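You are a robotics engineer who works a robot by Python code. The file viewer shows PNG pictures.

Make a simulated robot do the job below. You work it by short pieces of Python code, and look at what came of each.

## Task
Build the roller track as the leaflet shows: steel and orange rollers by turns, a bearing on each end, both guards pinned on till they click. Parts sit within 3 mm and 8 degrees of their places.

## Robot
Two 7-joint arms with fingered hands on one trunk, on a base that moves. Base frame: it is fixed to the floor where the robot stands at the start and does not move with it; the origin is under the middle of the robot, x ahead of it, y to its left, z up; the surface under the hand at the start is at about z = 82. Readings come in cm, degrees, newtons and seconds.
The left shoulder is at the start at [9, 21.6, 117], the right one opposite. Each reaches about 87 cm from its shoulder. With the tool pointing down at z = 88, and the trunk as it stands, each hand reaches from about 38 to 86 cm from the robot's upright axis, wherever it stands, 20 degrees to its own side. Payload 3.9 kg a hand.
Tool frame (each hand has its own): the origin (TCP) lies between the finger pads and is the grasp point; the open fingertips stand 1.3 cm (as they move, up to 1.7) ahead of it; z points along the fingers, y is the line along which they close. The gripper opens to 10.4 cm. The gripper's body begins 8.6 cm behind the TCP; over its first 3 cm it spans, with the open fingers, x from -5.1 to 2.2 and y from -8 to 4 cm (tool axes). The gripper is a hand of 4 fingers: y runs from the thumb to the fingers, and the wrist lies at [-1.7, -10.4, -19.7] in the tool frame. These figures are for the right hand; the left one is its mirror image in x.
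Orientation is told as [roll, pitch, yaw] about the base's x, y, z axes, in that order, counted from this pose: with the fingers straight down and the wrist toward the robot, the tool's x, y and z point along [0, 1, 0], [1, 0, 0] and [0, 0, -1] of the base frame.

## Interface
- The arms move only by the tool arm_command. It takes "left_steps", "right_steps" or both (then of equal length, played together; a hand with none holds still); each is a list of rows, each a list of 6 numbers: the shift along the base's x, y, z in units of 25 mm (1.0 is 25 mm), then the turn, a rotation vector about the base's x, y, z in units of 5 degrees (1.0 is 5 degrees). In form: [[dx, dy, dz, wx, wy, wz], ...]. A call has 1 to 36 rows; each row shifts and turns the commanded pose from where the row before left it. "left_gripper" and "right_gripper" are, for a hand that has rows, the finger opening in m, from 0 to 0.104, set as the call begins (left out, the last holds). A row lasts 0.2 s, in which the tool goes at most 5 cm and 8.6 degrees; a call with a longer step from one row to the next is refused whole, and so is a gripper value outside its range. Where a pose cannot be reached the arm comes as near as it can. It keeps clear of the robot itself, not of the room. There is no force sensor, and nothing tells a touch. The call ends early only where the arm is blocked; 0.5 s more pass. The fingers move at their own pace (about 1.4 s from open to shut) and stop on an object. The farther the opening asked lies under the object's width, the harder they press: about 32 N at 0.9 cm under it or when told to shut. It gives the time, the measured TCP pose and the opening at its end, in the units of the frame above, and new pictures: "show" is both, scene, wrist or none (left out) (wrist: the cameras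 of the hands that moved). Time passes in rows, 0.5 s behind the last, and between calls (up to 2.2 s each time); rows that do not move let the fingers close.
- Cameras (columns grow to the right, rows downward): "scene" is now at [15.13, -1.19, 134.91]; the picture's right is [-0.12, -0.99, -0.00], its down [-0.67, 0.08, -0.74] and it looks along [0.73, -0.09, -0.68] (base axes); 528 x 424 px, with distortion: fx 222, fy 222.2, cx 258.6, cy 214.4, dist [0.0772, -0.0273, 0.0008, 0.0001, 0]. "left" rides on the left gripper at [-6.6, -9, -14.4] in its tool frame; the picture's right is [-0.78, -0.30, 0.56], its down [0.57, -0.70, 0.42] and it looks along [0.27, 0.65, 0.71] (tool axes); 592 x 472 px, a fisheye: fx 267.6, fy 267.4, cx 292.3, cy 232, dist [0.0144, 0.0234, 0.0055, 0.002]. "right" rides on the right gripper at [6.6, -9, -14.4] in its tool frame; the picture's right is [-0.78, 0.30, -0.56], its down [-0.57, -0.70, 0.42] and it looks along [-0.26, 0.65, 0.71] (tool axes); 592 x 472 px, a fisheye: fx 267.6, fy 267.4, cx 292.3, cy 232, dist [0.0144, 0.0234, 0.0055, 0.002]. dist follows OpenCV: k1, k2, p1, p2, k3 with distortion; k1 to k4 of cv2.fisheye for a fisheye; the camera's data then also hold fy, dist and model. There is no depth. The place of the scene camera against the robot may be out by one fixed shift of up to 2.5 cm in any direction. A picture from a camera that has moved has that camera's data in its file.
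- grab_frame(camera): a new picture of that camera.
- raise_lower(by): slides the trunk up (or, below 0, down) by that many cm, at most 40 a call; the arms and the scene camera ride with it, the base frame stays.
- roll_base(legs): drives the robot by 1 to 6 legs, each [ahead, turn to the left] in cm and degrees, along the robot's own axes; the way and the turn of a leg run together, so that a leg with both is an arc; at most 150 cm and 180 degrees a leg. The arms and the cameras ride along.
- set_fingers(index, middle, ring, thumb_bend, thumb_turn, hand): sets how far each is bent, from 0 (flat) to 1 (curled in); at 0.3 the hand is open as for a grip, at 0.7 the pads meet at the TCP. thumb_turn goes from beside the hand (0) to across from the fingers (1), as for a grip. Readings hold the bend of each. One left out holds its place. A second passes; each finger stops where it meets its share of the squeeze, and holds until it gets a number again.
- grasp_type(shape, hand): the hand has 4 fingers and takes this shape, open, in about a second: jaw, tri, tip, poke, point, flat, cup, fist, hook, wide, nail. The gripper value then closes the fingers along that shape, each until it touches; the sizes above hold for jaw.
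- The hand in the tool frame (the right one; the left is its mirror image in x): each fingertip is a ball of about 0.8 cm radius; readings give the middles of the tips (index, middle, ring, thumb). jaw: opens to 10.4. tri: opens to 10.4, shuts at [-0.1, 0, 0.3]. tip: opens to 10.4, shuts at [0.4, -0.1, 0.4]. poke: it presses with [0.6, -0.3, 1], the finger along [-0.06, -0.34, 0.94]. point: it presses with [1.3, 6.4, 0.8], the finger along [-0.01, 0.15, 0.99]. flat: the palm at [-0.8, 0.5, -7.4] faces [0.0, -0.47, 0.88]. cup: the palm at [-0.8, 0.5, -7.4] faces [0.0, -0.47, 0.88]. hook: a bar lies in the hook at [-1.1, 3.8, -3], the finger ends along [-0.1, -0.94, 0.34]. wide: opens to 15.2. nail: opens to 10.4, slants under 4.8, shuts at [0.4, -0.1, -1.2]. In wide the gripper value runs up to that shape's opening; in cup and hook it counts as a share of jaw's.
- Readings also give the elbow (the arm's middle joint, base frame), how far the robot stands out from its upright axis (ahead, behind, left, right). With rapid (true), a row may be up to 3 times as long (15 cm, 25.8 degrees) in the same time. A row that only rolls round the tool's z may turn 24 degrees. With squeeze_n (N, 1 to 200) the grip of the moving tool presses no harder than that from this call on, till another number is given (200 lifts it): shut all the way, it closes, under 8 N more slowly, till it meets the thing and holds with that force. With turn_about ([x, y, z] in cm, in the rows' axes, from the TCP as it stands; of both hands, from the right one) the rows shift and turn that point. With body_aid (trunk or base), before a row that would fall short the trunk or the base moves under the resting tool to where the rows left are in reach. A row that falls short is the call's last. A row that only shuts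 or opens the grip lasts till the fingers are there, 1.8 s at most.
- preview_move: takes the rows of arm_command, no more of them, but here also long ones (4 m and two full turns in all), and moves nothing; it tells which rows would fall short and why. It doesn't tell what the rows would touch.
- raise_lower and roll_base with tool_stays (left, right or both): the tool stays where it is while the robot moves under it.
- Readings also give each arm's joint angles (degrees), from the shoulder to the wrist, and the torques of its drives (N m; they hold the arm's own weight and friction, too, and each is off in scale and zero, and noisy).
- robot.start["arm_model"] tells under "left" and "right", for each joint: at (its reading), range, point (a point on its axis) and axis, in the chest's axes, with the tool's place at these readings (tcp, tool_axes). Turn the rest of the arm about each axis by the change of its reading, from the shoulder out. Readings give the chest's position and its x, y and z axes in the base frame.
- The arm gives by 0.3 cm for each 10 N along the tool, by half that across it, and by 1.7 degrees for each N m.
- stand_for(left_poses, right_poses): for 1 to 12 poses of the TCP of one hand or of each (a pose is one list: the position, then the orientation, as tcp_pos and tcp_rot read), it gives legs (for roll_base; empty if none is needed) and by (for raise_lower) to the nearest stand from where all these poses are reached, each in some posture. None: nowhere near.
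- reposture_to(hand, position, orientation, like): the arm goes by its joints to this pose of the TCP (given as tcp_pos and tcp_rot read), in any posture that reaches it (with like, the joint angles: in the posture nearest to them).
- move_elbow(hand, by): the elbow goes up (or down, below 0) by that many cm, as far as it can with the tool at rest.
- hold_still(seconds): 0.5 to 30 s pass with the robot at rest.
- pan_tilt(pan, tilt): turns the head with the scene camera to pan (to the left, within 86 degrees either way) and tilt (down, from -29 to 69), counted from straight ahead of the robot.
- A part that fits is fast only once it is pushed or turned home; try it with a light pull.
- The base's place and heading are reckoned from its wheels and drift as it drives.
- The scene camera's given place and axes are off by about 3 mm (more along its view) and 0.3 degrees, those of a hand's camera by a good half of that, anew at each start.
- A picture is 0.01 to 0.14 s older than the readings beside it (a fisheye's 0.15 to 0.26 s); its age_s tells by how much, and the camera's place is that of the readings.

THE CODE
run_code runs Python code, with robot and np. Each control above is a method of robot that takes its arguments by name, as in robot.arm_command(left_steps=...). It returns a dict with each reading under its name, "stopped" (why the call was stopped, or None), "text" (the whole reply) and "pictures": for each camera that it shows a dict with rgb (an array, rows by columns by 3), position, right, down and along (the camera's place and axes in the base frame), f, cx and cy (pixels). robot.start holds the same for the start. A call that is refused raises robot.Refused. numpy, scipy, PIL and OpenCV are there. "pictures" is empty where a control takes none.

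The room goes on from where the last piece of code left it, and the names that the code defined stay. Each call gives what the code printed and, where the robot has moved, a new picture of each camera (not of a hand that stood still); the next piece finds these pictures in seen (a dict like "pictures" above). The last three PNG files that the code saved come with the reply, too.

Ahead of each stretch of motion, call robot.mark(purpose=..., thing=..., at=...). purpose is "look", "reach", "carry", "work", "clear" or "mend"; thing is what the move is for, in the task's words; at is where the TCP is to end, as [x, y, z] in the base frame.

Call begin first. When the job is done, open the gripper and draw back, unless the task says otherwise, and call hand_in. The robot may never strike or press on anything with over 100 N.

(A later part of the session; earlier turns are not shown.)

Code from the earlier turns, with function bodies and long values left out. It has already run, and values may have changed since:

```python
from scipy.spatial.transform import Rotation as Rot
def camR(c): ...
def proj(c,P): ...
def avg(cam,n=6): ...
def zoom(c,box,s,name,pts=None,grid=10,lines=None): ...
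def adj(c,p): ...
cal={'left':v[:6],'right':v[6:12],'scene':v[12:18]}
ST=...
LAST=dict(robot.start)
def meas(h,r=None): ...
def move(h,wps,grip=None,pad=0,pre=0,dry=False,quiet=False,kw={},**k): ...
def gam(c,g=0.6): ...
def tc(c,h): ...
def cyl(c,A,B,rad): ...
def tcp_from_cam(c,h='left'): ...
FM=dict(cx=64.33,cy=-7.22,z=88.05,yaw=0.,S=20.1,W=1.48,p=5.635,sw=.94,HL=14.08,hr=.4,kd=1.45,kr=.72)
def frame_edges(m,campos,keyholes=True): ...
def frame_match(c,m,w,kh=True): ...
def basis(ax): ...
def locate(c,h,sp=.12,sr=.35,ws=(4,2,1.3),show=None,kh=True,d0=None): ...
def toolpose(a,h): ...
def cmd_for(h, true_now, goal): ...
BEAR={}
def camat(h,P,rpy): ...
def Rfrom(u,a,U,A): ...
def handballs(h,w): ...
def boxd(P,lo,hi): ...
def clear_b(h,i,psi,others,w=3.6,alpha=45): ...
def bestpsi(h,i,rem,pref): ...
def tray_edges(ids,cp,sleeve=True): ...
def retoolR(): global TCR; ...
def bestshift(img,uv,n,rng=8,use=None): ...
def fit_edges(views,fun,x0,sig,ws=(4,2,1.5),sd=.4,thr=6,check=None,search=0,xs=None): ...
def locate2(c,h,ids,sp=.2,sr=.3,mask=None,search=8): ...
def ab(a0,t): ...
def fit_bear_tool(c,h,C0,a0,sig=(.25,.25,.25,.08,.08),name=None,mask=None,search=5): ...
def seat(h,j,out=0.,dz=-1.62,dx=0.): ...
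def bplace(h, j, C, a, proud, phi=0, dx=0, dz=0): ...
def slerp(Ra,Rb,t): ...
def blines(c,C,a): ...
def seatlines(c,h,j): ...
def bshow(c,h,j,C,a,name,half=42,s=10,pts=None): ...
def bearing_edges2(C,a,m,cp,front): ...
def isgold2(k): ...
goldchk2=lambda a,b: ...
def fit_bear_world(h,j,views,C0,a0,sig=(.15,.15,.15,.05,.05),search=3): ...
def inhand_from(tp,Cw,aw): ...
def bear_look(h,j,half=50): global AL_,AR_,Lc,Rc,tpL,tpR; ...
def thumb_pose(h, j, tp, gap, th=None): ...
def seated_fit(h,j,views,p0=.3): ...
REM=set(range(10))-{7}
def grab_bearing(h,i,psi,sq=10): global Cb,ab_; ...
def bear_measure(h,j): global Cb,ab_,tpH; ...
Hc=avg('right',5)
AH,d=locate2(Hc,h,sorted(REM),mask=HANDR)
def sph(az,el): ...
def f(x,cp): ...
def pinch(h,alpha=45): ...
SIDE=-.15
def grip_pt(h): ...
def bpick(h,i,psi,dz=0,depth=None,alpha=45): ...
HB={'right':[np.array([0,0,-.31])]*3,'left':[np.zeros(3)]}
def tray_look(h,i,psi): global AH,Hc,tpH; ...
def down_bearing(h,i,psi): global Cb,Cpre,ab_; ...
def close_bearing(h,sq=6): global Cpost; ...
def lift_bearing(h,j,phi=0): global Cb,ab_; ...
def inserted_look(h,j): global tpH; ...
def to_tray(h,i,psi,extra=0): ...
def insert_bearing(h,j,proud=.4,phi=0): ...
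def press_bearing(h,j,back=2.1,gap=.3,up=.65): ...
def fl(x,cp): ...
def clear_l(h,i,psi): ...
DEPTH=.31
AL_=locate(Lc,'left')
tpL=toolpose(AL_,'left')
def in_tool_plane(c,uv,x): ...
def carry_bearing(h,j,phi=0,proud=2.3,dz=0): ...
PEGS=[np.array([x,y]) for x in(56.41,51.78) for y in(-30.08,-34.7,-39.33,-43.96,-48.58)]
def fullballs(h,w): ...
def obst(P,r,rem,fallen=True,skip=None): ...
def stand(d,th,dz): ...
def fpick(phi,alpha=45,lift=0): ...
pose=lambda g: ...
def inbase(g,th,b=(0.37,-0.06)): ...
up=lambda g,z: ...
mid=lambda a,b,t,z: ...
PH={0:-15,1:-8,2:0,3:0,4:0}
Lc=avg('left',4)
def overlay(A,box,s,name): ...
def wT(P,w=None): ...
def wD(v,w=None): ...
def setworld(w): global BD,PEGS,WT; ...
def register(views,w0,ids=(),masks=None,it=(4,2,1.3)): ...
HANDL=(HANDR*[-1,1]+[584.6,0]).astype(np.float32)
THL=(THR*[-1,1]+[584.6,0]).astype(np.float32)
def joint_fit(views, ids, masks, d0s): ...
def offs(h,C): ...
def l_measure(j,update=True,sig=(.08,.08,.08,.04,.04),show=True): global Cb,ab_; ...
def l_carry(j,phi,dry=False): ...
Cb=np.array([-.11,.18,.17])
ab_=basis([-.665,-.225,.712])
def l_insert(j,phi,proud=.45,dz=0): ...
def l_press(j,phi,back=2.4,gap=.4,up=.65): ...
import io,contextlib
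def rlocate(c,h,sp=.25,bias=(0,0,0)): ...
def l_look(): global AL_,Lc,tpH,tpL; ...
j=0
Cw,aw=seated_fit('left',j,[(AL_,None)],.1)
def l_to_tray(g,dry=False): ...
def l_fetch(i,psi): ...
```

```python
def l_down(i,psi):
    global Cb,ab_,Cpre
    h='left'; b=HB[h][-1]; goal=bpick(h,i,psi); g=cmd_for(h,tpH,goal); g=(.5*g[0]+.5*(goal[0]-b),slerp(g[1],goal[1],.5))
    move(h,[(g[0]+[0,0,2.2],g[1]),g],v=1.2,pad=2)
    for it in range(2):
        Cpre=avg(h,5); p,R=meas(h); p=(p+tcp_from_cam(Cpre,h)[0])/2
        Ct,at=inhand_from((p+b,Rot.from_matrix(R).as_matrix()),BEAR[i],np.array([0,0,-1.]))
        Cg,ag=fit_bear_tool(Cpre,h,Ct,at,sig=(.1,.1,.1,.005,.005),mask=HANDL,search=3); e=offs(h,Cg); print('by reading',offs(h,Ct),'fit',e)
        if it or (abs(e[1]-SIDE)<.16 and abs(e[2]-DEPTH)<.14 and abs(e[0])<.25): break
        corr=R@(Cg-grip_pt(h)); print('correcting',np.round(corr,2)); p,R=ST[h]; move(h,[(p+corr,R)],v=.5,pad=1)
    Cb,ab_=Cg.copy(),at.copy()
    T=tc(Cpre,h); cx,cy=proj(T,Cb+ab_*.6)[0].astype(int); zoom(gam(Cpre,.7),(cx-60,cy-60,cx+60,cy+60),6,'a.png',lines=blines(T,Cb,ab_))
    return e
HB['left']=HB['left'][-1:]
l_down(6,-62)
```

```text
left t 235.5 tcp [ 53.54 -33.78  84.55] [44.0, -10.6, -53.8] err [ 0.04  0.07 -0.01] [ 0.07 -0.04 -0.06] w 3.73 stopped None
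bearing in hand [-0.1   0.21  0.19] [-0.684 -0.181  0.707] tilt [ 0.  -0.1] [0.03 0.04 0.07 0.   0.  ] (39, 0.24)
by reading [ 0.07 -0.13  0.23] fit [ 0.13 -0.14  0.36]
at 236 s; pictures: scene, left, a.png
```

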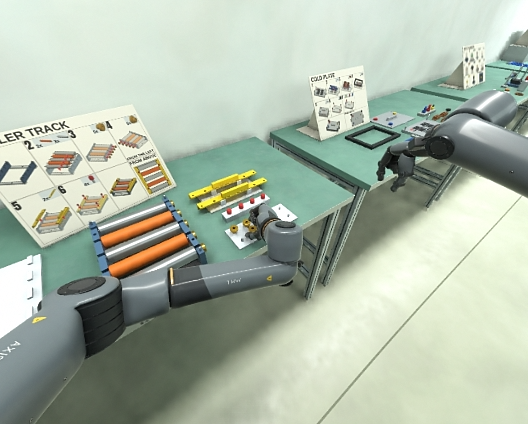

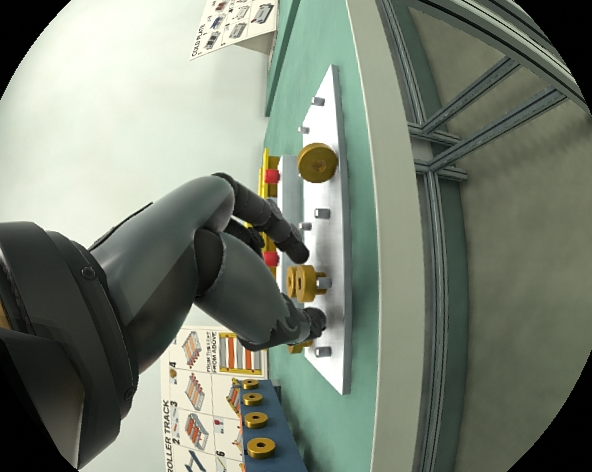

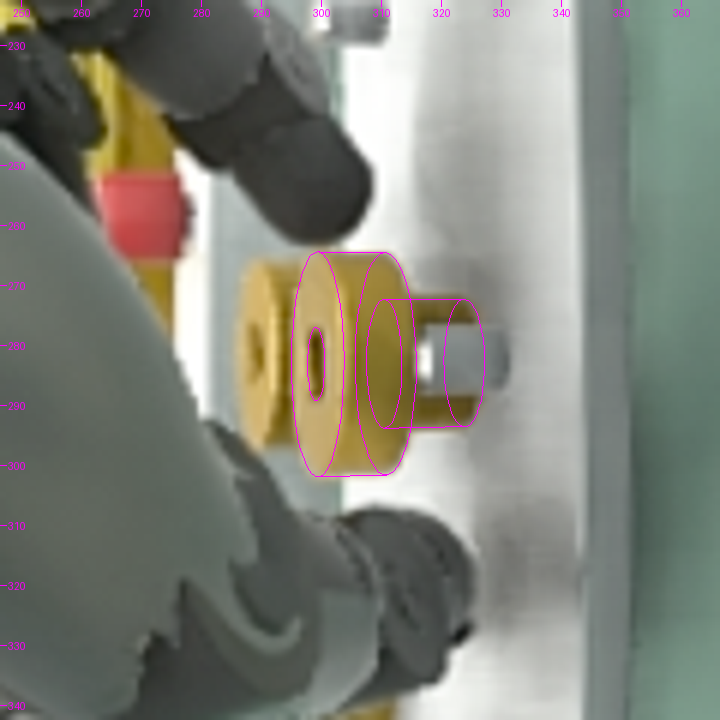

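```python
def l_take(i,j):
    global Cb,ab_
    g=close_bearing('left')
    if g<3.4: print('loose'); return False
    ok=lift_bearing('left',j,PH[j]); print(ok)
    if not ok: return False
    REM.discard(i); c=avg('left',4); C2,a2=fit_bear_tool(c,'left',Cb,ab_,sig=(.08,.08,.08,.05,.05),mask=THL,search=3)
    E=C2+a2*1.77; ab_=basis(a2*.7+ab_*.3); Cb=E-ab_*1.77
    return True
if l_take(6,1): l_carry(1,PH[1])
```

```text
left t 237.0 tcp [ 53.56 -33.77  84.56] [44.0, -10.6, -53.8] err [0.06 0.08 0.  ] [ 0.07 -0.04 -0.06] w 2.26 stopped None
[-0.81  1.62  0.36] [ 0.04 -1.91  0.24] gap 3.63
bearing in hand [-0.14  0.23  0.2 ] [-0.673 -0.174  0.719] tilt [-0.9 -0.6] [0.03 0.05 0.07 0.01 0.01] (40, 0.29)
left t 238.6 tcp [ 53.33 -33.7   87.79] [44.0, -10.6, -53.8] err [-0.17  0.15  0.03] [ 0.07 -0.04 -0.06] w 2.22 stopped None
[-0.81  1.62  0.36] [ 0.04 -1.91  0.24] gap 3.63
bearing in hand [-0.13  0.3   0.21] [-0.658 -0.211  0.723] tilt [-1.6  1.6] [0.03 0.05 0.07 0.01 0.01] (41, 0.25)
True
bearing in hand [-0.14  0.28  0.2 ] [-0.66  -0.211  0.721] tilt [-1.5  1.6] [0.02 0.04 0.06 0.01 0.01] (41, 0.28)
left t 243.1 tcp [58.09  7.54 86.56] [-43.6, 16.3, 13.1] err [-0.12  0.14  0.01] [0.   0.16 0.07] w 2.19 stopped None
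[-0.81  1.62  0.36] [-0.11 -1.99  0.27] gap 3.68 [-19.6, 30.3, 13.5, 132.2, 40.2, -69.9, 69.2]
rlocate left score 122 n 141 med 0.13 shift [0.09 0.17 0.19]
true-read [0.17 0.14 0.14] true-cmd [0.06 0.28 0.14]
sleeve end dx,out,dz [-0.1   1.39  0.08] proud 2.36 axis deg x,z [-1.5 -1. ] [0.03 0.02 0.06 0.01 0.01] (41, 0.33)
in hand [-0.19  0.29  0.19] [-0.648 -0.226  0.727] was [-0.12  0.27  0.21] [-0.667 -0.203  0.717]
at 243 s; pictures: scene, left, c.png, a.png
```

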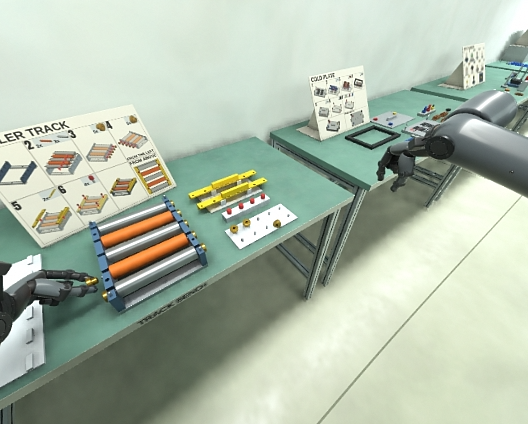

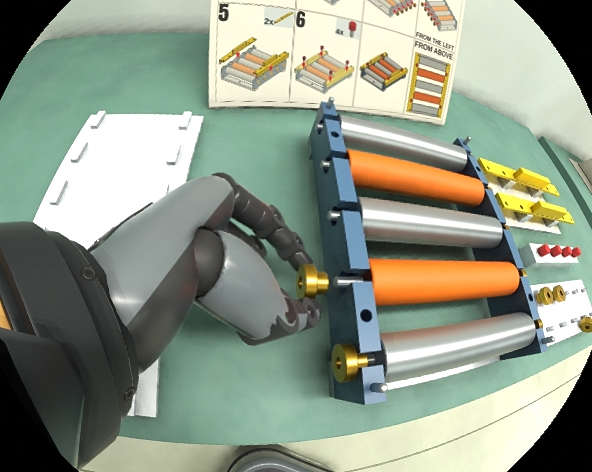

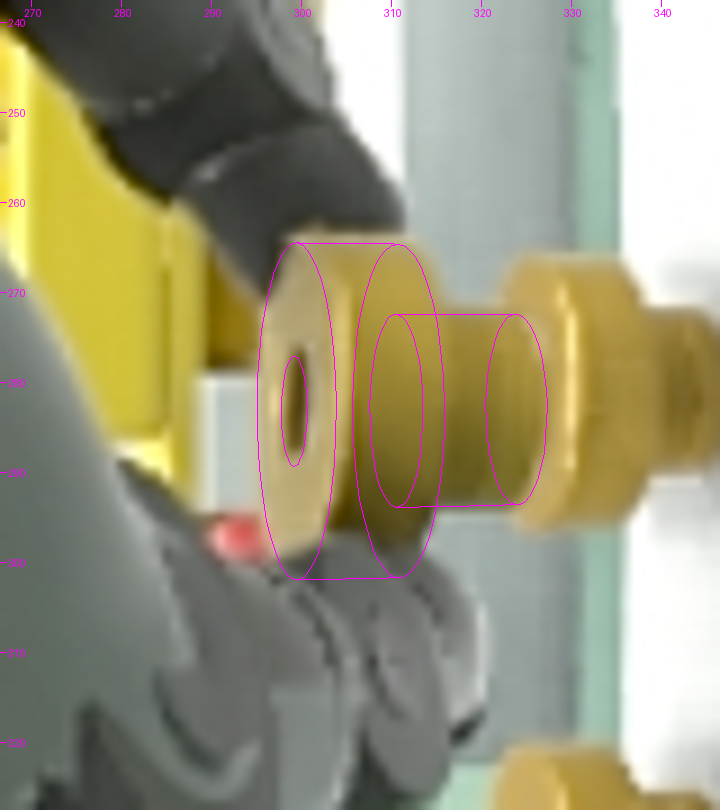

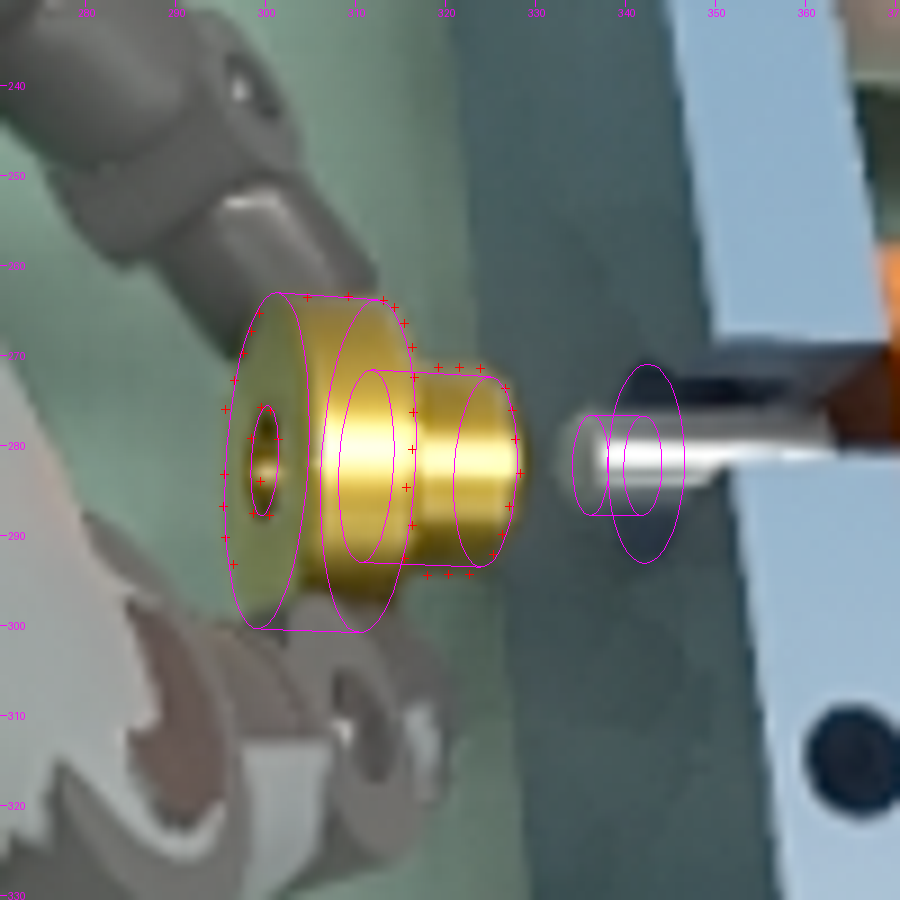

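```python
l_insert(1,PH[1],proud=.55)
```

```text
left t 245.0 tcp [58.26  5.82 86.35] [-44.3, 16.2, 13.4] err [-0.01  0.18 -0.11] [-0.06 -0.06 -0.17] w 2.15 stopped None
[-0.81  1.62  0.36] [ 0.09 -1.8   0.17] [-1.5  2.7 -0.6]
rlocate left score 122 n 144 med 0.16 shift [0.05 0.17 0.2 ]
true-read [0.23 0.14 0.19] true-cmd [0.22 0.32 0.08]
by hand: proud 0.64 [ 0.11  1.44 -0.06]
sleeve end dx,out,dz [ 0.04 -0.29 -0.08] proud 0.68 axis deg x,z [-2.4  0.7] [0.03 0.02 0.05 0.01 0.01] (40, 0.31)
at 245 s; pictures: scene, left, a.png
```

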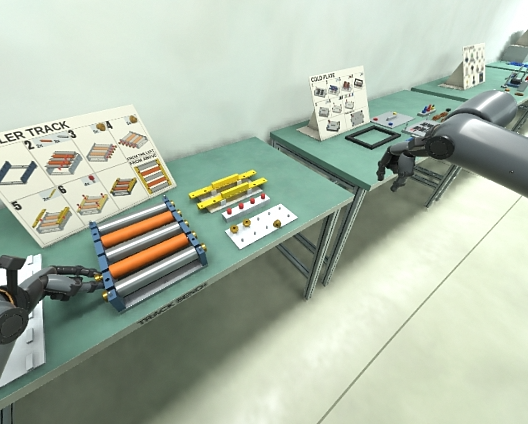

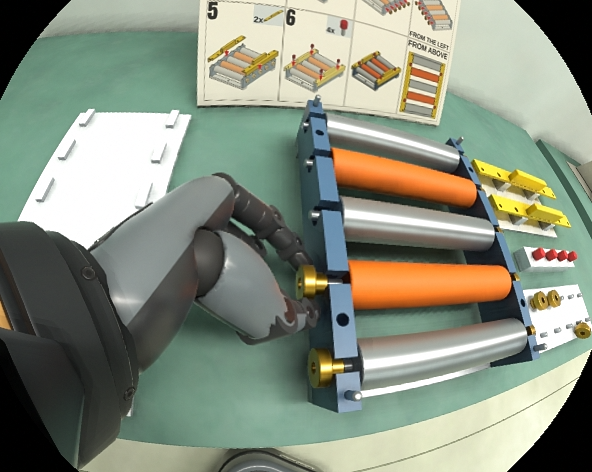

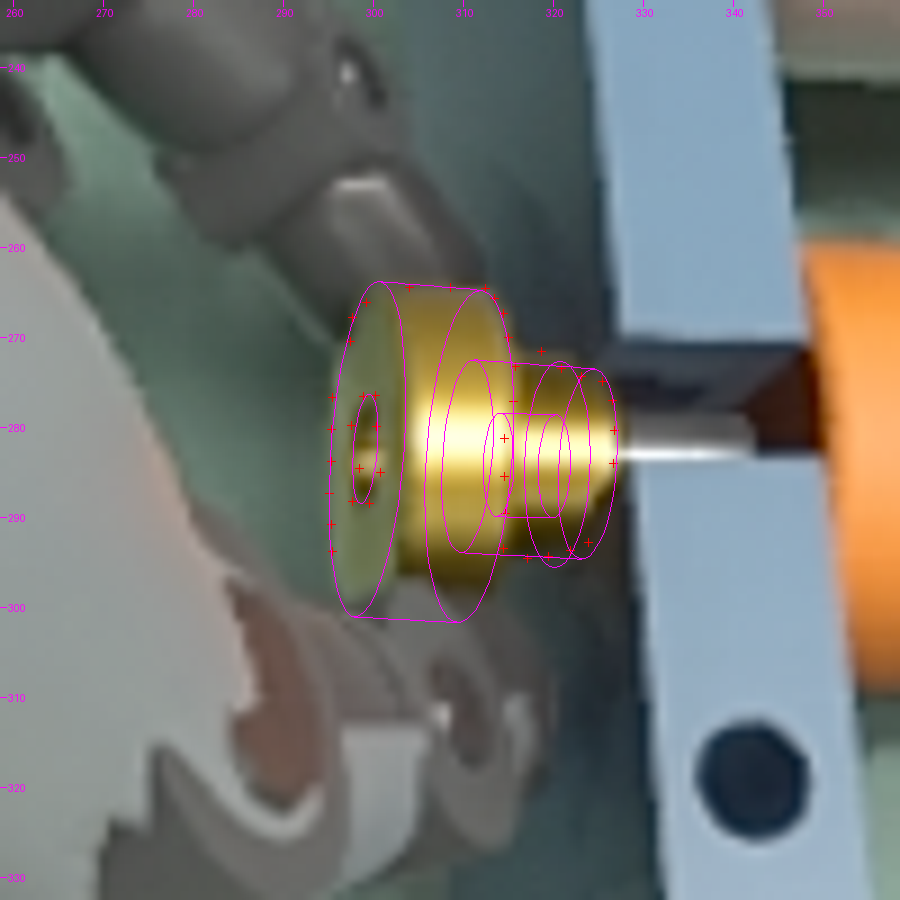

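```python
l_press(1,PH[1])
```

```text
left t 249.3 tcp [61.01  6.35 86.52] [-44.3, 16.2, 13.3] err [0.09 0.23 0.03] [-0.06 -0.06 -0.27] w 3.17 stopped None
[0.12, -2.44, 0.36] [-5.8  1.7 -0.7]
rlocate left score 121 n 141 med 0.17 shift [0.09 0.08 0.18]
true-read [0.12 0.24 0.11] true-cmd [0.2  0.47 0.14]
bearing left 1 proud [0.03 0.04 0.  ] (18, 0.31) 13
thumb rel seat [0.11 1.53 0.48]
at 249 s; pictures: scene, left, a.png
```

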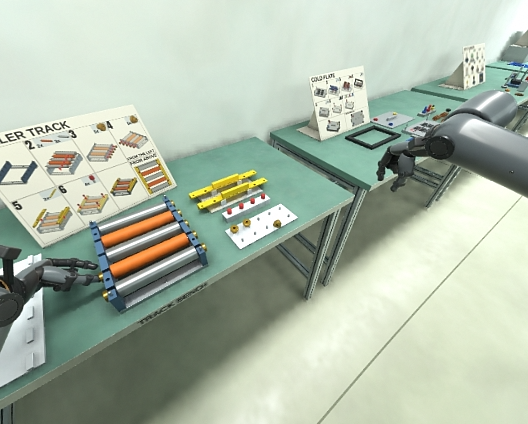

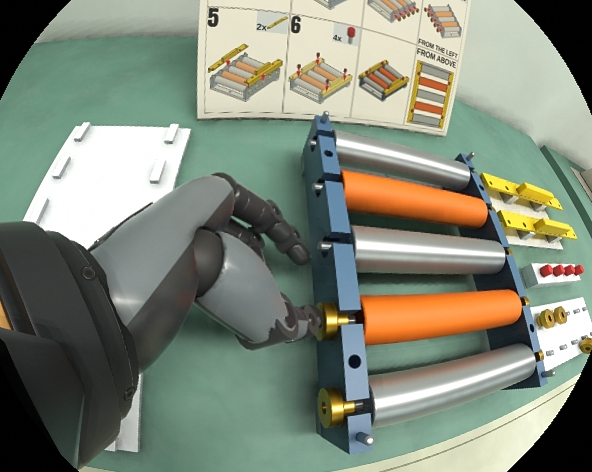

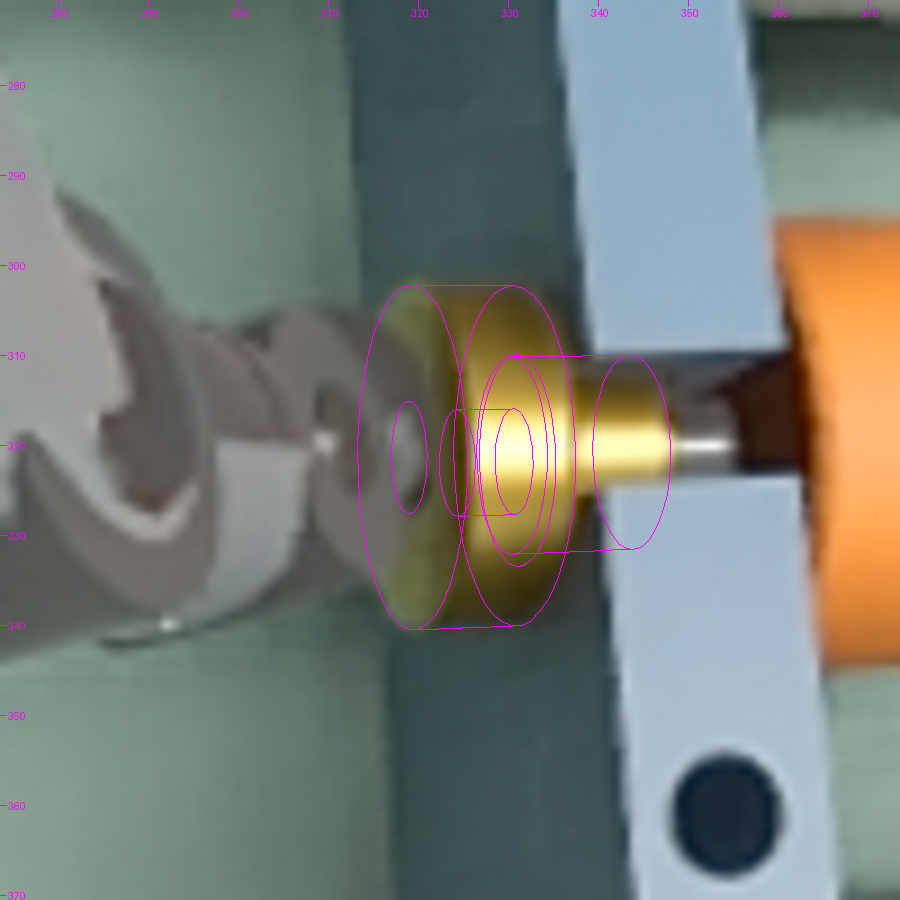

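```python
l_to_tray(bpick('left',1,-55,3.5),dry=True)
l_fetch(1,-55)
print(HB['left']); HB['left']=[np.mean(HB['left'][-2:],0)]
l_down(1,-55)
```

```text
22 rows every row is in reach
left fingertips at the last pose, as now bent (base frame): [[58.4, -35.8, 87.5], [54.5, -34.6, 91.9], [54.7, -33.6, 93.8], [55.6, -31.9, 87.4]]
left t 254.3 tcp [ 57.07 -33.9   87.93] [43.9, -10.4, -46.6] err [ 0.04 -0.04 -0.08] [0.01 0.19 0.09] w 3.66 stopped None
locate2 (106, 0.22) d [ 0.19 -0.08 -0.18 -0.04 -0.06 -0.11]
true-cmd [-0.15  0.   -0.18] true-read [-0.2  -0.03 -0.13] [-0.87, 2.51, 0.37] [0.04, -2.7, 0.32]
[array([-0.10388845,  0.00434211, -0.19138001]), array([-0.20362939, -0.02872543, -0.12935367])]
left t 255.9 tcp [ 56.96 -33.9   84.32] [43.9, -10.4, -46.6] err [-0.12 -0.04 -0.17] [0.05 0.29 0.11] w 3.66 stopped None
bearing in hand [-0.05  0.05  0.2 ] [-0.682 -0.179  0.709] tilt [-0.  -0.1] [0.03 0.04 0.06 0.   0.  ] (41, 0.26)
by reading [-0.04 -0.23  0.4 ] fit [-0.04 -0.15  0.35]
at 256 s; pictures: scene, left, b.png, a.png
```

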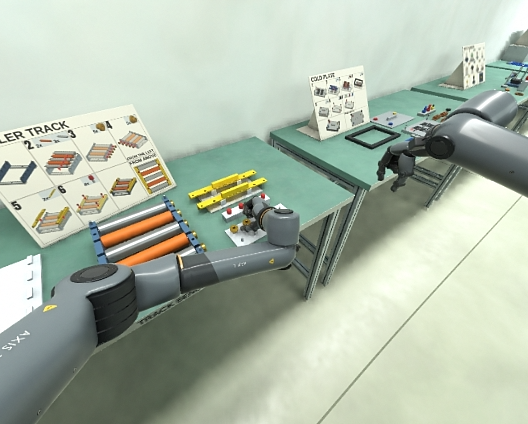

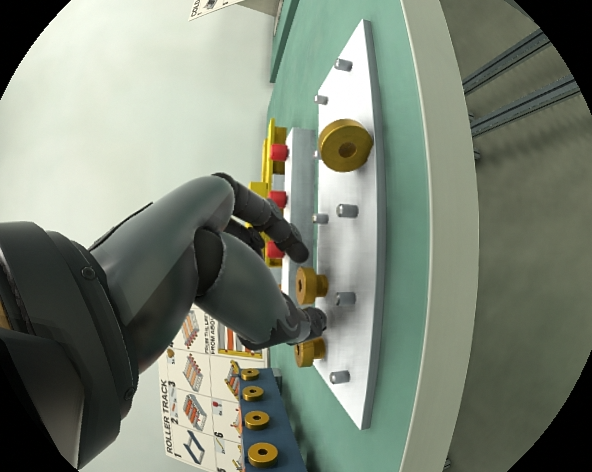

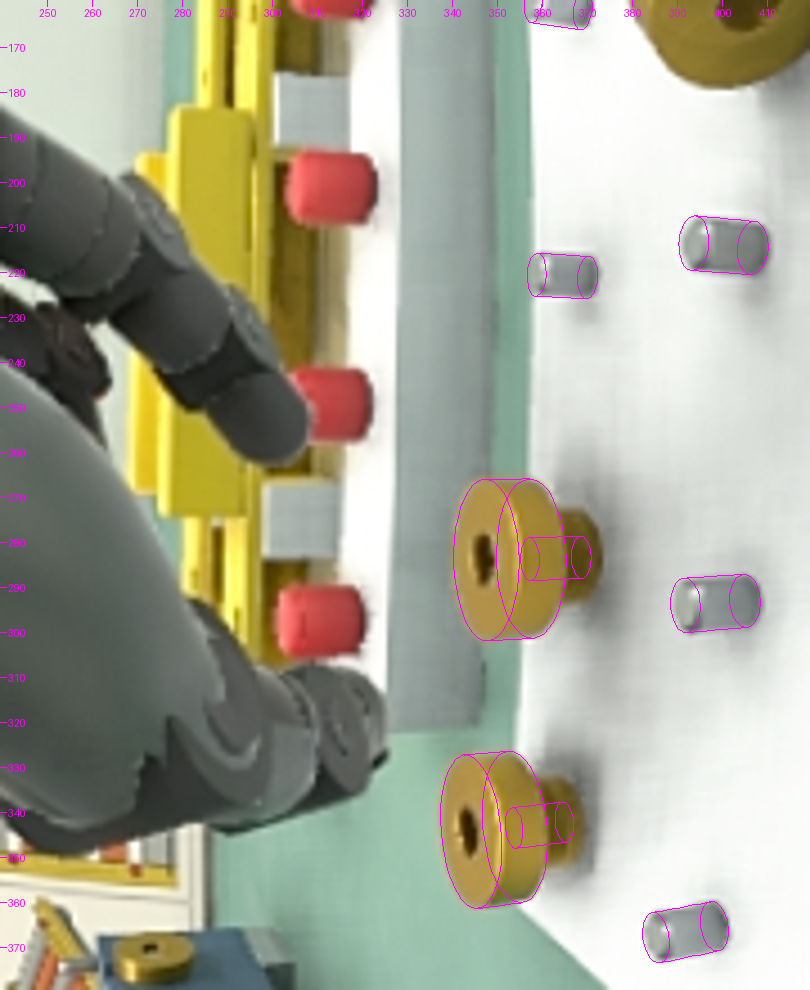

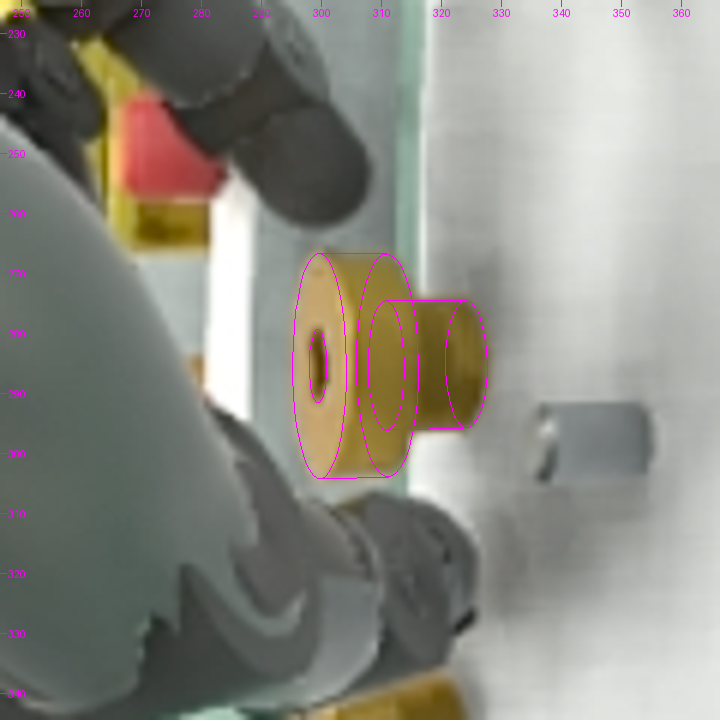

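```python
VF=[(Hc,AH),(Cpre,None)]  # views of the fallen bearing, for later
PH.update({2:-4,3:0,4:0})
if l_take(1,2): l_carry(2,PH[2])
```

```text
left t 257.4 tcp [ 56.94 -33.89  84.32] [43.9, -10.4, -46.6] err [-0.14 -0.03 -0.17] [0.05 0.29 0.11] w 1.82 stopped None
[-0.83  1.6   0.55] [ 0.1  -2.04  0.32] gap 3.76
bearing in hand [-0.08  0.15  0.12] [-0.67  -0.213  0.711] tilt [-0.6  1.9] [0.03 0.04 0.07 0.01 0.01] (41, 0.21)
left t 258.9 tcp [ 57.09 -33.64  87.66] [43.9, -10.4, -46.6] err [ 0.01  0.22 -0.03] [0.05 0.29 0.11] w 2.02 stopped None
[-0.75  1.62  0.43] [ 0.1  -2.04  0.32] gap 3.76
bearing in hand [-0.09  0.17  0.08] [-0.668 -0.227  0.709] tilt [-0.6  2.7] [0.03 0.04 0.07 0.01 0.01] (41, 0.24)
True
bearing in hand [-0.08  0.17  0.09] [-0.669 -0.224  0.709] tilt [-0.5  2.6] [0.02 0.04 0.06 0.01 0.01] (41, 0.22)
left t 263.7 tcp [64.11  7.5  86.41] [-43.5, 12.2, 13.3] err [ 0.16  0.11 -0.05] [ 0.29  0.17 -0.05] w 1.85 stopped None
[-0.75  1.62  0.43] [-0.03 -1.96  0.28] gap 3.65 [-13.8, 39.6, 10.0, 122.5, 41.5, -61.5, 71.8]
rlocate left score 108 n 128 med 0.17 shift [-0.02  0.22  0.21]
true-read [0.06 0.14 0.11] true-cmd [0.22 0.26 0.06]
sleeve end dx,out,dz [ 0.11  1.34 -0.01] proud 2.31 axis deg x,z [ 0.6 -0.3] [0.03 0.02 0.06 0.01 0.01] (40, 0.23)
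in hand [-0.13  0.15  0.1 ] [-0.677 -0.202  0.708] was [-0.07  0.15  0.09] [-0.673 -0.211  0.709]
at 264 s; pictures: scene, left, c.png, a.png
```

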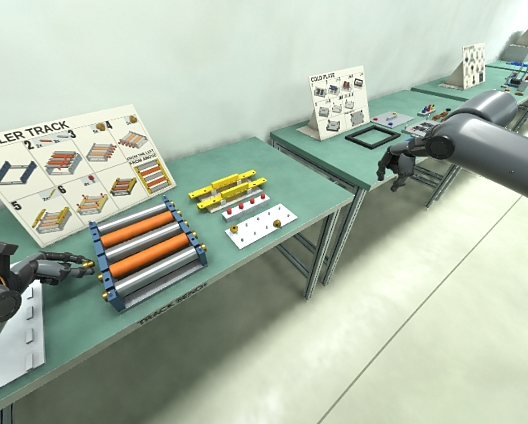

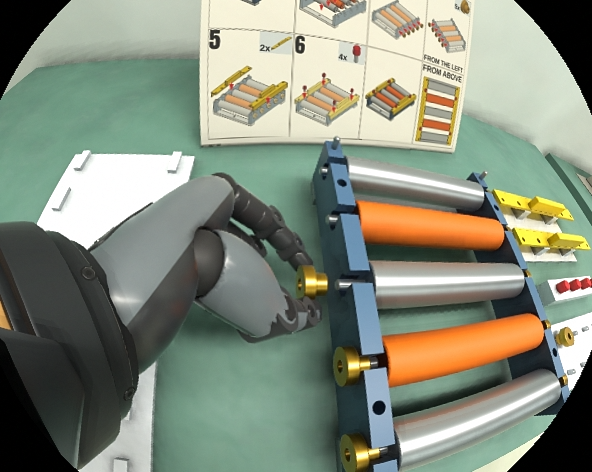

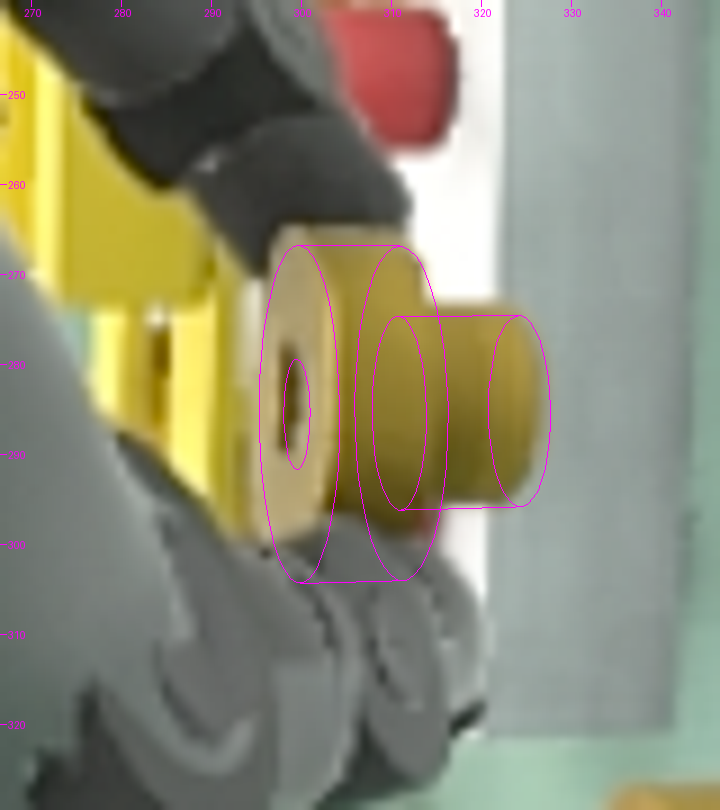

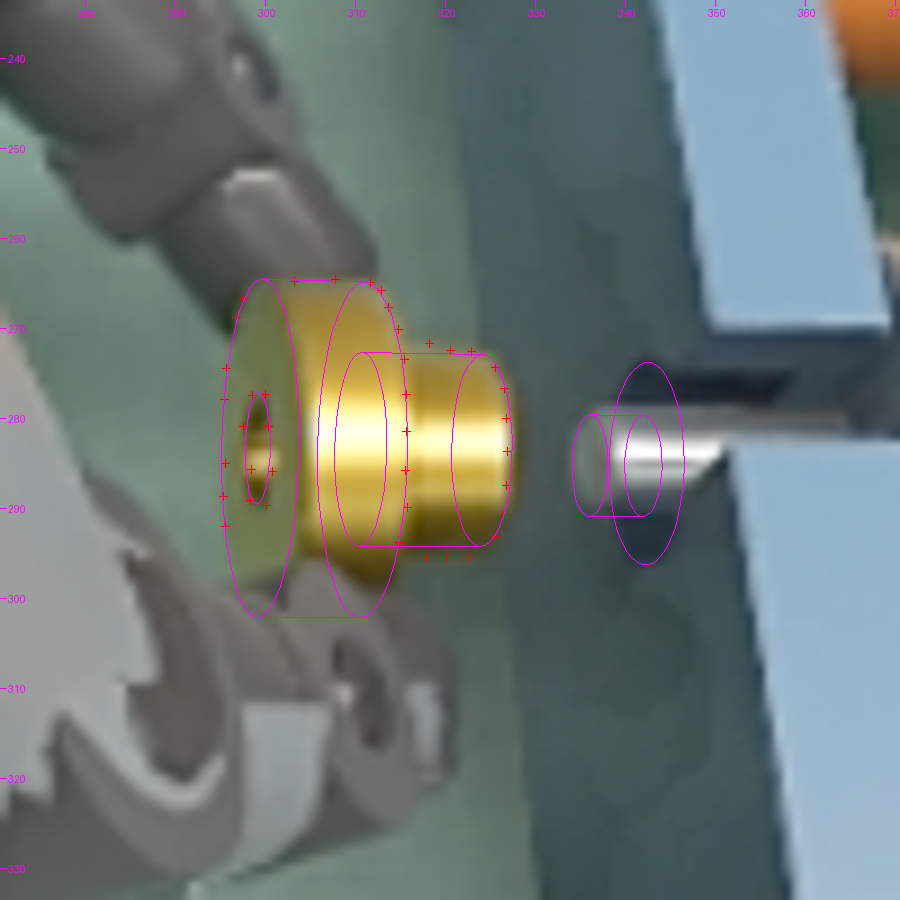

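```python
l_insert(2,PH[2],proud=.5)
```

```text
left t 265.4 tcp [63.97  5.86 86.51] [-44.1, 12.4, 12.7] err [0.04 0.25 0.07] [ 0.03  0.29 -0.18] w 1.93 stopped None
[-0.75  1.62  0.43] [ 0.08 -1.88  0.32] [2.1 3.6 0.6]
rlocate left score 106 n 126 med 0.15 shift [0.23 0.24 0.06]
true-read [0.18 0.16 0.05] true-cmd [0.22 0.41 0.13]
by hand: proud 0.69 [0.04 1.49 0.05]
sleeve end dx,out,dz [ 0.05 -0.23 -0.02] proud 0.74 axis deg x,z [-1.1 -1.7] [0.03 0.02 0.05 0.01 0.01] (39, 0.3)
at 265 s; pictures: scene, left, a.png
```

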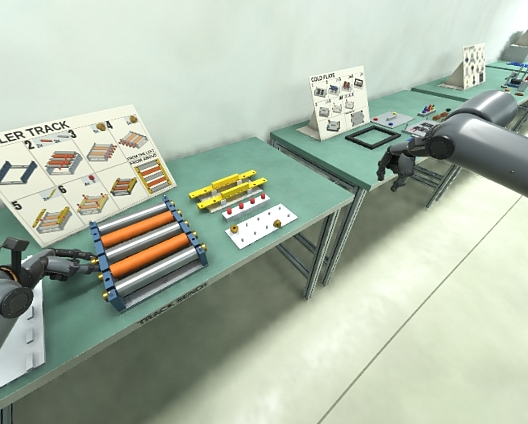

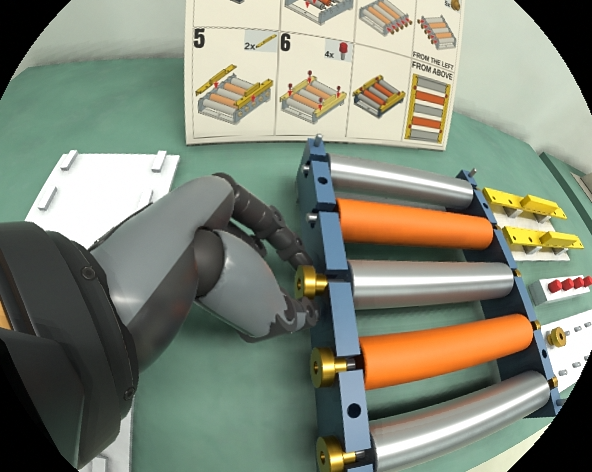

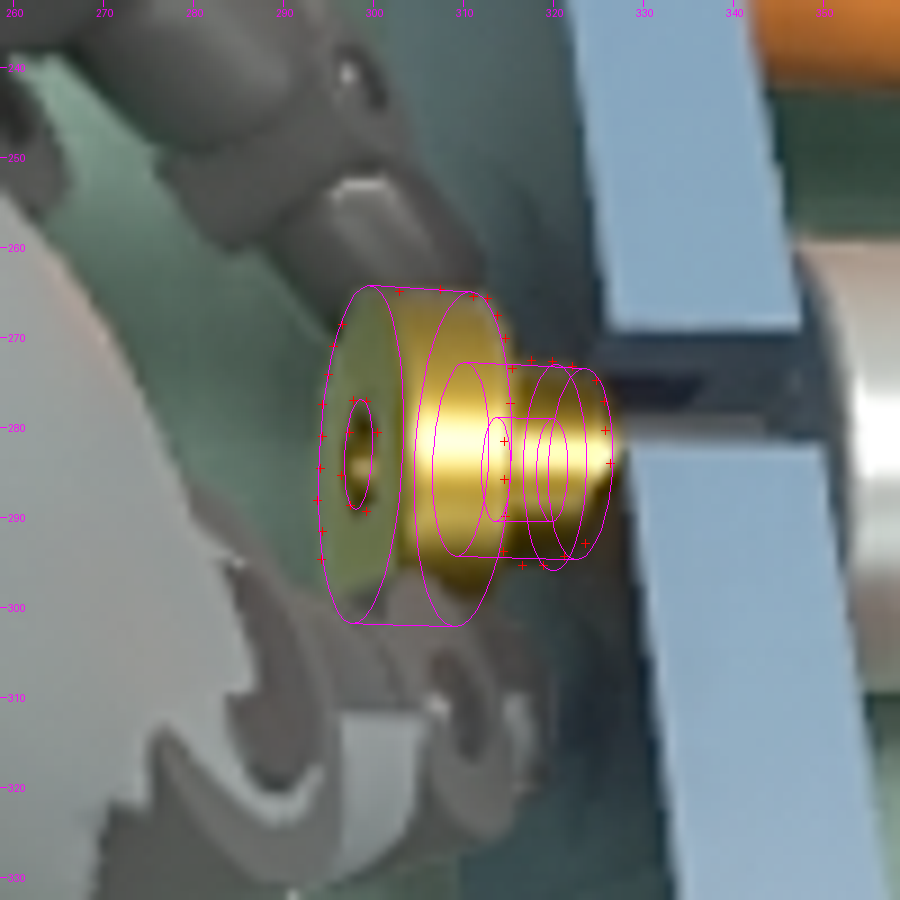

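```python
l_press(2,PH[2])
```

```text
left t 269.3 tcp [66.58  6.55 86.82] [-44.1, 12.4, 12.7] err [0.01 0.41 0.08] [ 0.03  0.29 -0.18] w 3.28 stopped None
[0.02, -2.35, 0.16] [-2.5 -0.5 -1.9]
rlocate left score 102 n 122 med 0.16 shift [-0.    0.07  0.04]
true-read [0.21 0.1  0.04] true-cmd [0.22 0.52 0.12]
bearing left 2 proud [ 0.04  0.01 -0.  ] (19, 0.2) 13
thumb rel seat [0.24 1.63 0.73]
at 269 s; pictures: scene, left, a.png
```

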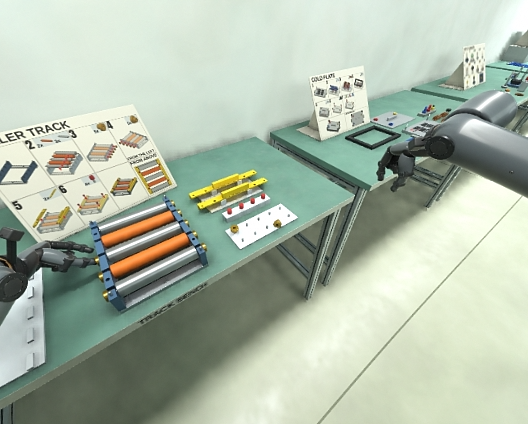

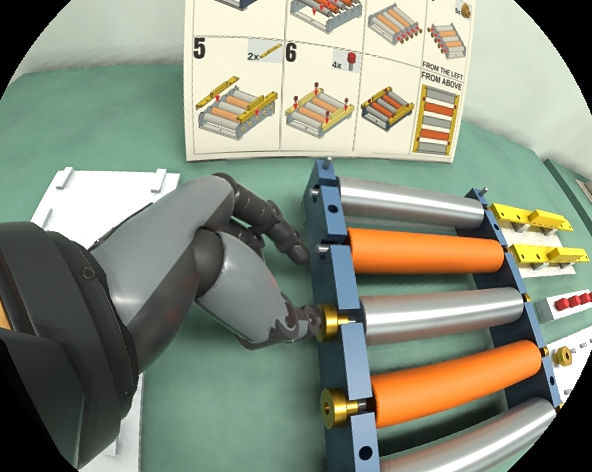

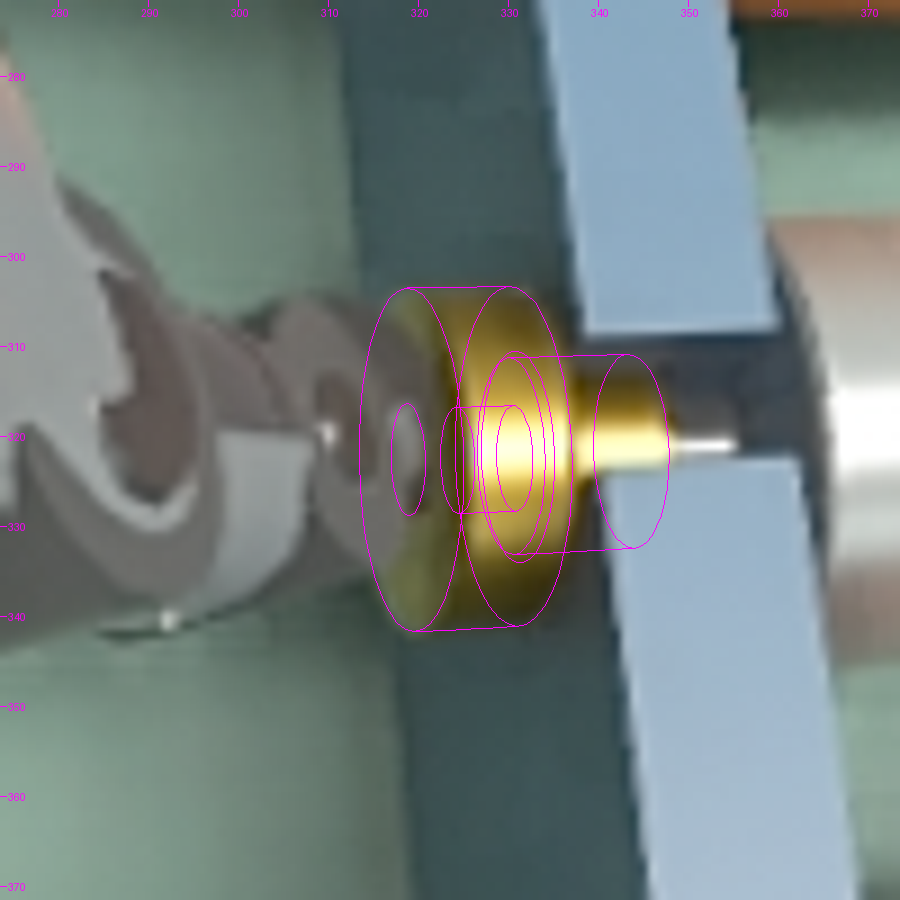

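```python
l_fetch(0,-57)
print(HB['left']); HB['left']=[.6*HB['left'][0]+.4*HB['left'][-1]]
l_down(0,-57)
```

```text
left t 274.4 tcp [ 57.11 -29.03  88.14] [43.8, -10.7, -48.7] err [0.11 0.2  0.16] [-0.27  0.07 -0.03] w 3.43 stopped None
locate2 (52, 0.18) d [ 0.29 -0.03 -0.2   0.01 -0.18  0.01]
true-cmd [-0.02  0.16  0.  ] true-read [-0.2  -0.03 -0.23] [-0.96, 2.55, 0.41] [-0.02, -2.69, 0.29]
[array([-0.15375892, -0.01219166, -0.16036684]), array([-0.20183538, -0.02929421, -0.22835176])]
left t 275.9 tcp [ 56.9  -29.23  84.5 ] [43.8, -10.7, -48.7] err [-0.05  0.08  0.09] [-0.32  0.11 -0.04] w 3.43 stopped None
bearing in hand [0.01 0.12 0.17] [-0.68  -0.185  0.709] tilt [ 0.  -0.1] [0.03 0.04 0.06 0.   0.  ] (42, 0.2)
by reading [ 0.08 -0.2   0.38] fit [ 0.02 -0.18  0.43]
at 276 s; pictures: scene, left, b.png, a.png
```

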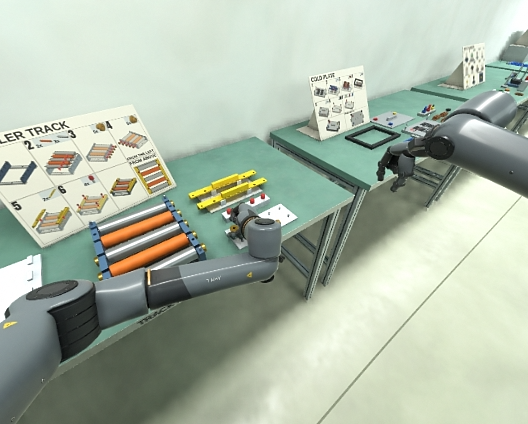

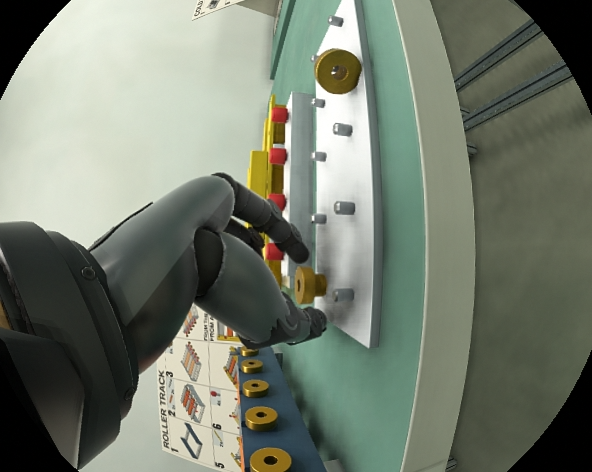

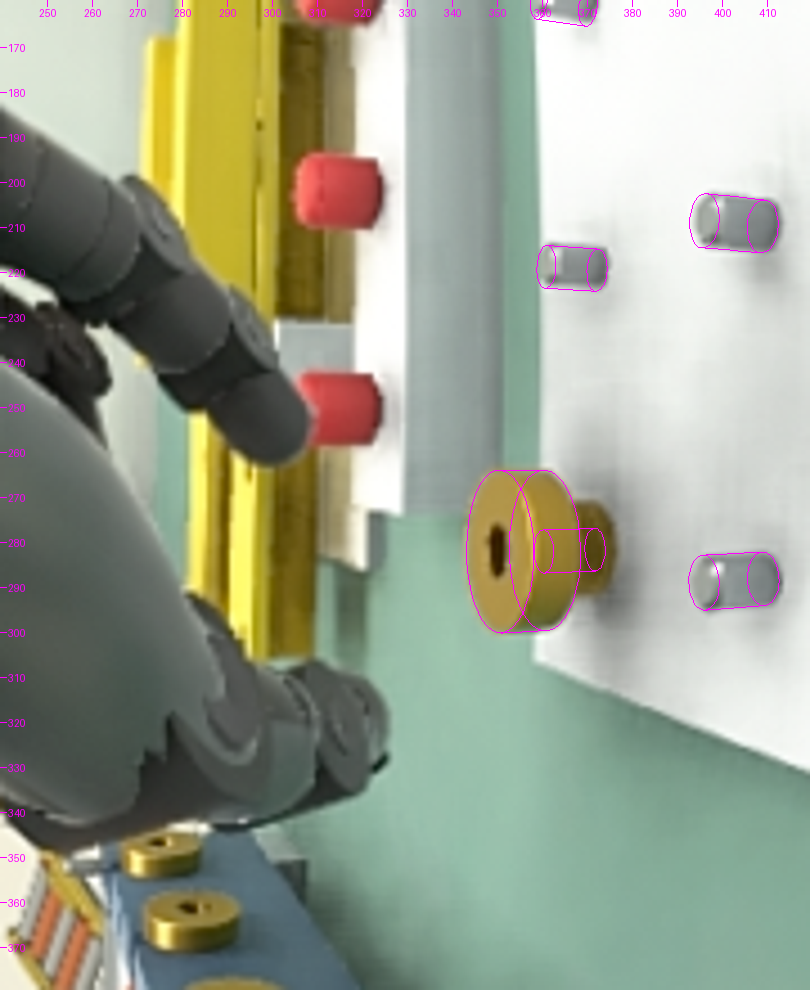

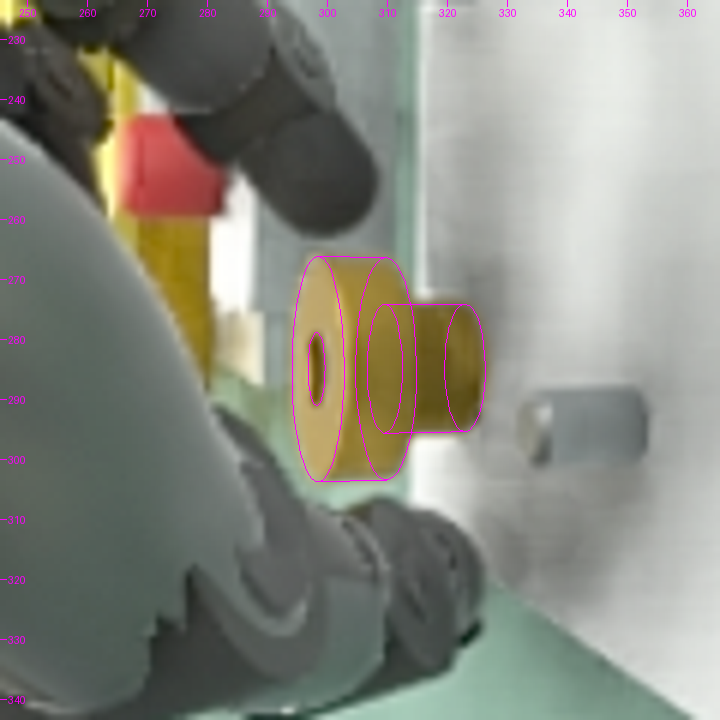

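```python
VF+=[(Hc,AH),(Cpre,None)]
p,R=ST['left']; move('left',[(p+[0,0,.2],R)],v=.5,pad=1)
Cpre=avg('left',4); Cb,_=fit_bear_tool(Cpre,'left',Cb+ab_*.1,ab_,sig=(.07,.07,.07,.005,.005),mask=HANDL,search=3); print(offs('left',Cb))
if l_take(0,3): l_carry(3,PH[3])
```

```text
left t 276.6 tcp [ 56.97 -29.33  84.72] [43.9, -10.7, -48.7] err [ 0.02 -0.02  0.11] [-0.25  0.03 -0.02] w 3.43 stopped None
bearing in hand [-0.07  0.07  0.24] [-0.679 -0.184  0.711] tilt [-0.1 -0.1] [0.02 0.03 0.05 0.   0.  ] (41, 0.23)
[-0.01 -0.18  0.32]
left t 277.9 tcp [ 56.98 -29.32  84.69] [43.9, -10.7, -48.7] err [ 0.03 -0.01  0.08] [-0.25  0.03 -0.02] w 1.86 stopped None
[-0.83  1.52  0.41] [ 0.1  -1.88  0.28] gap 3.53
bearing in hand [-0.22  0.09  0.25] [-0.658 -0.2    0.726] tilt [-1.6  0.8] [0.03 0.04 0.07 0.01 0.01] (43, 0.33)
left t 279.5 tcp [ 57.14 -29.11  88.  ] [43.9, -10.7, -48.7] err [0.19 0.2  0.19] [-0.25  0.03 -0.02] w 1.6 stopped None
[-0.79  1.63  0.44] [ 0.1  -1.88  0.28] gap 3.62
bearing in hand [-0.21  0.13  0.26] [-0.651 -0.216  0.728] tilt [-2.   1.8] [0.03 0.04 0.07 0.01 0.01] (40, 0.17)
True
bearing in hand [-0.21  0.13  0.26] [-0.652 -0.217  0.727] tilt [-1.9  1.8] [0.02 0.04 0.06 0.01 0.01] (40, 0.2)
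left t 283.8 tcp [69.58  7.77 86.54] [-46.0, 8.6, 13.0] err [0.01 0.09 0.05] [-0.28  0.15  0.13] w 1.72 stopped None
[-0.79  1.63  0.44] [ 0.   -2.06  0.32] gap 3.78 [-8.4, 47.7, 5.7, 112.3, 45.3, -50.8, 72.4]
rlocate left score 82 n 97 med 0.16 shift [0.1  0.16 0.16]
true-read [0.18 0.11 0.09] true-cmd [0.2  0.2  0.15]
sleeve end dx,out,dz [0.1  1.29 0.12] proud 2.26 axis deg x,z [-0.1  0. ] [0.03 0.02 0.06 0.01 0.01] (41, 0.25)
in hand [-0.26  0.15  0.27] [-0.66  -0.212  0.721] was [-0.19  0.11  0.27] [-0.66  -0.207  0.722]
at 284 s; pictures: scene, left, c.png, a.png
```

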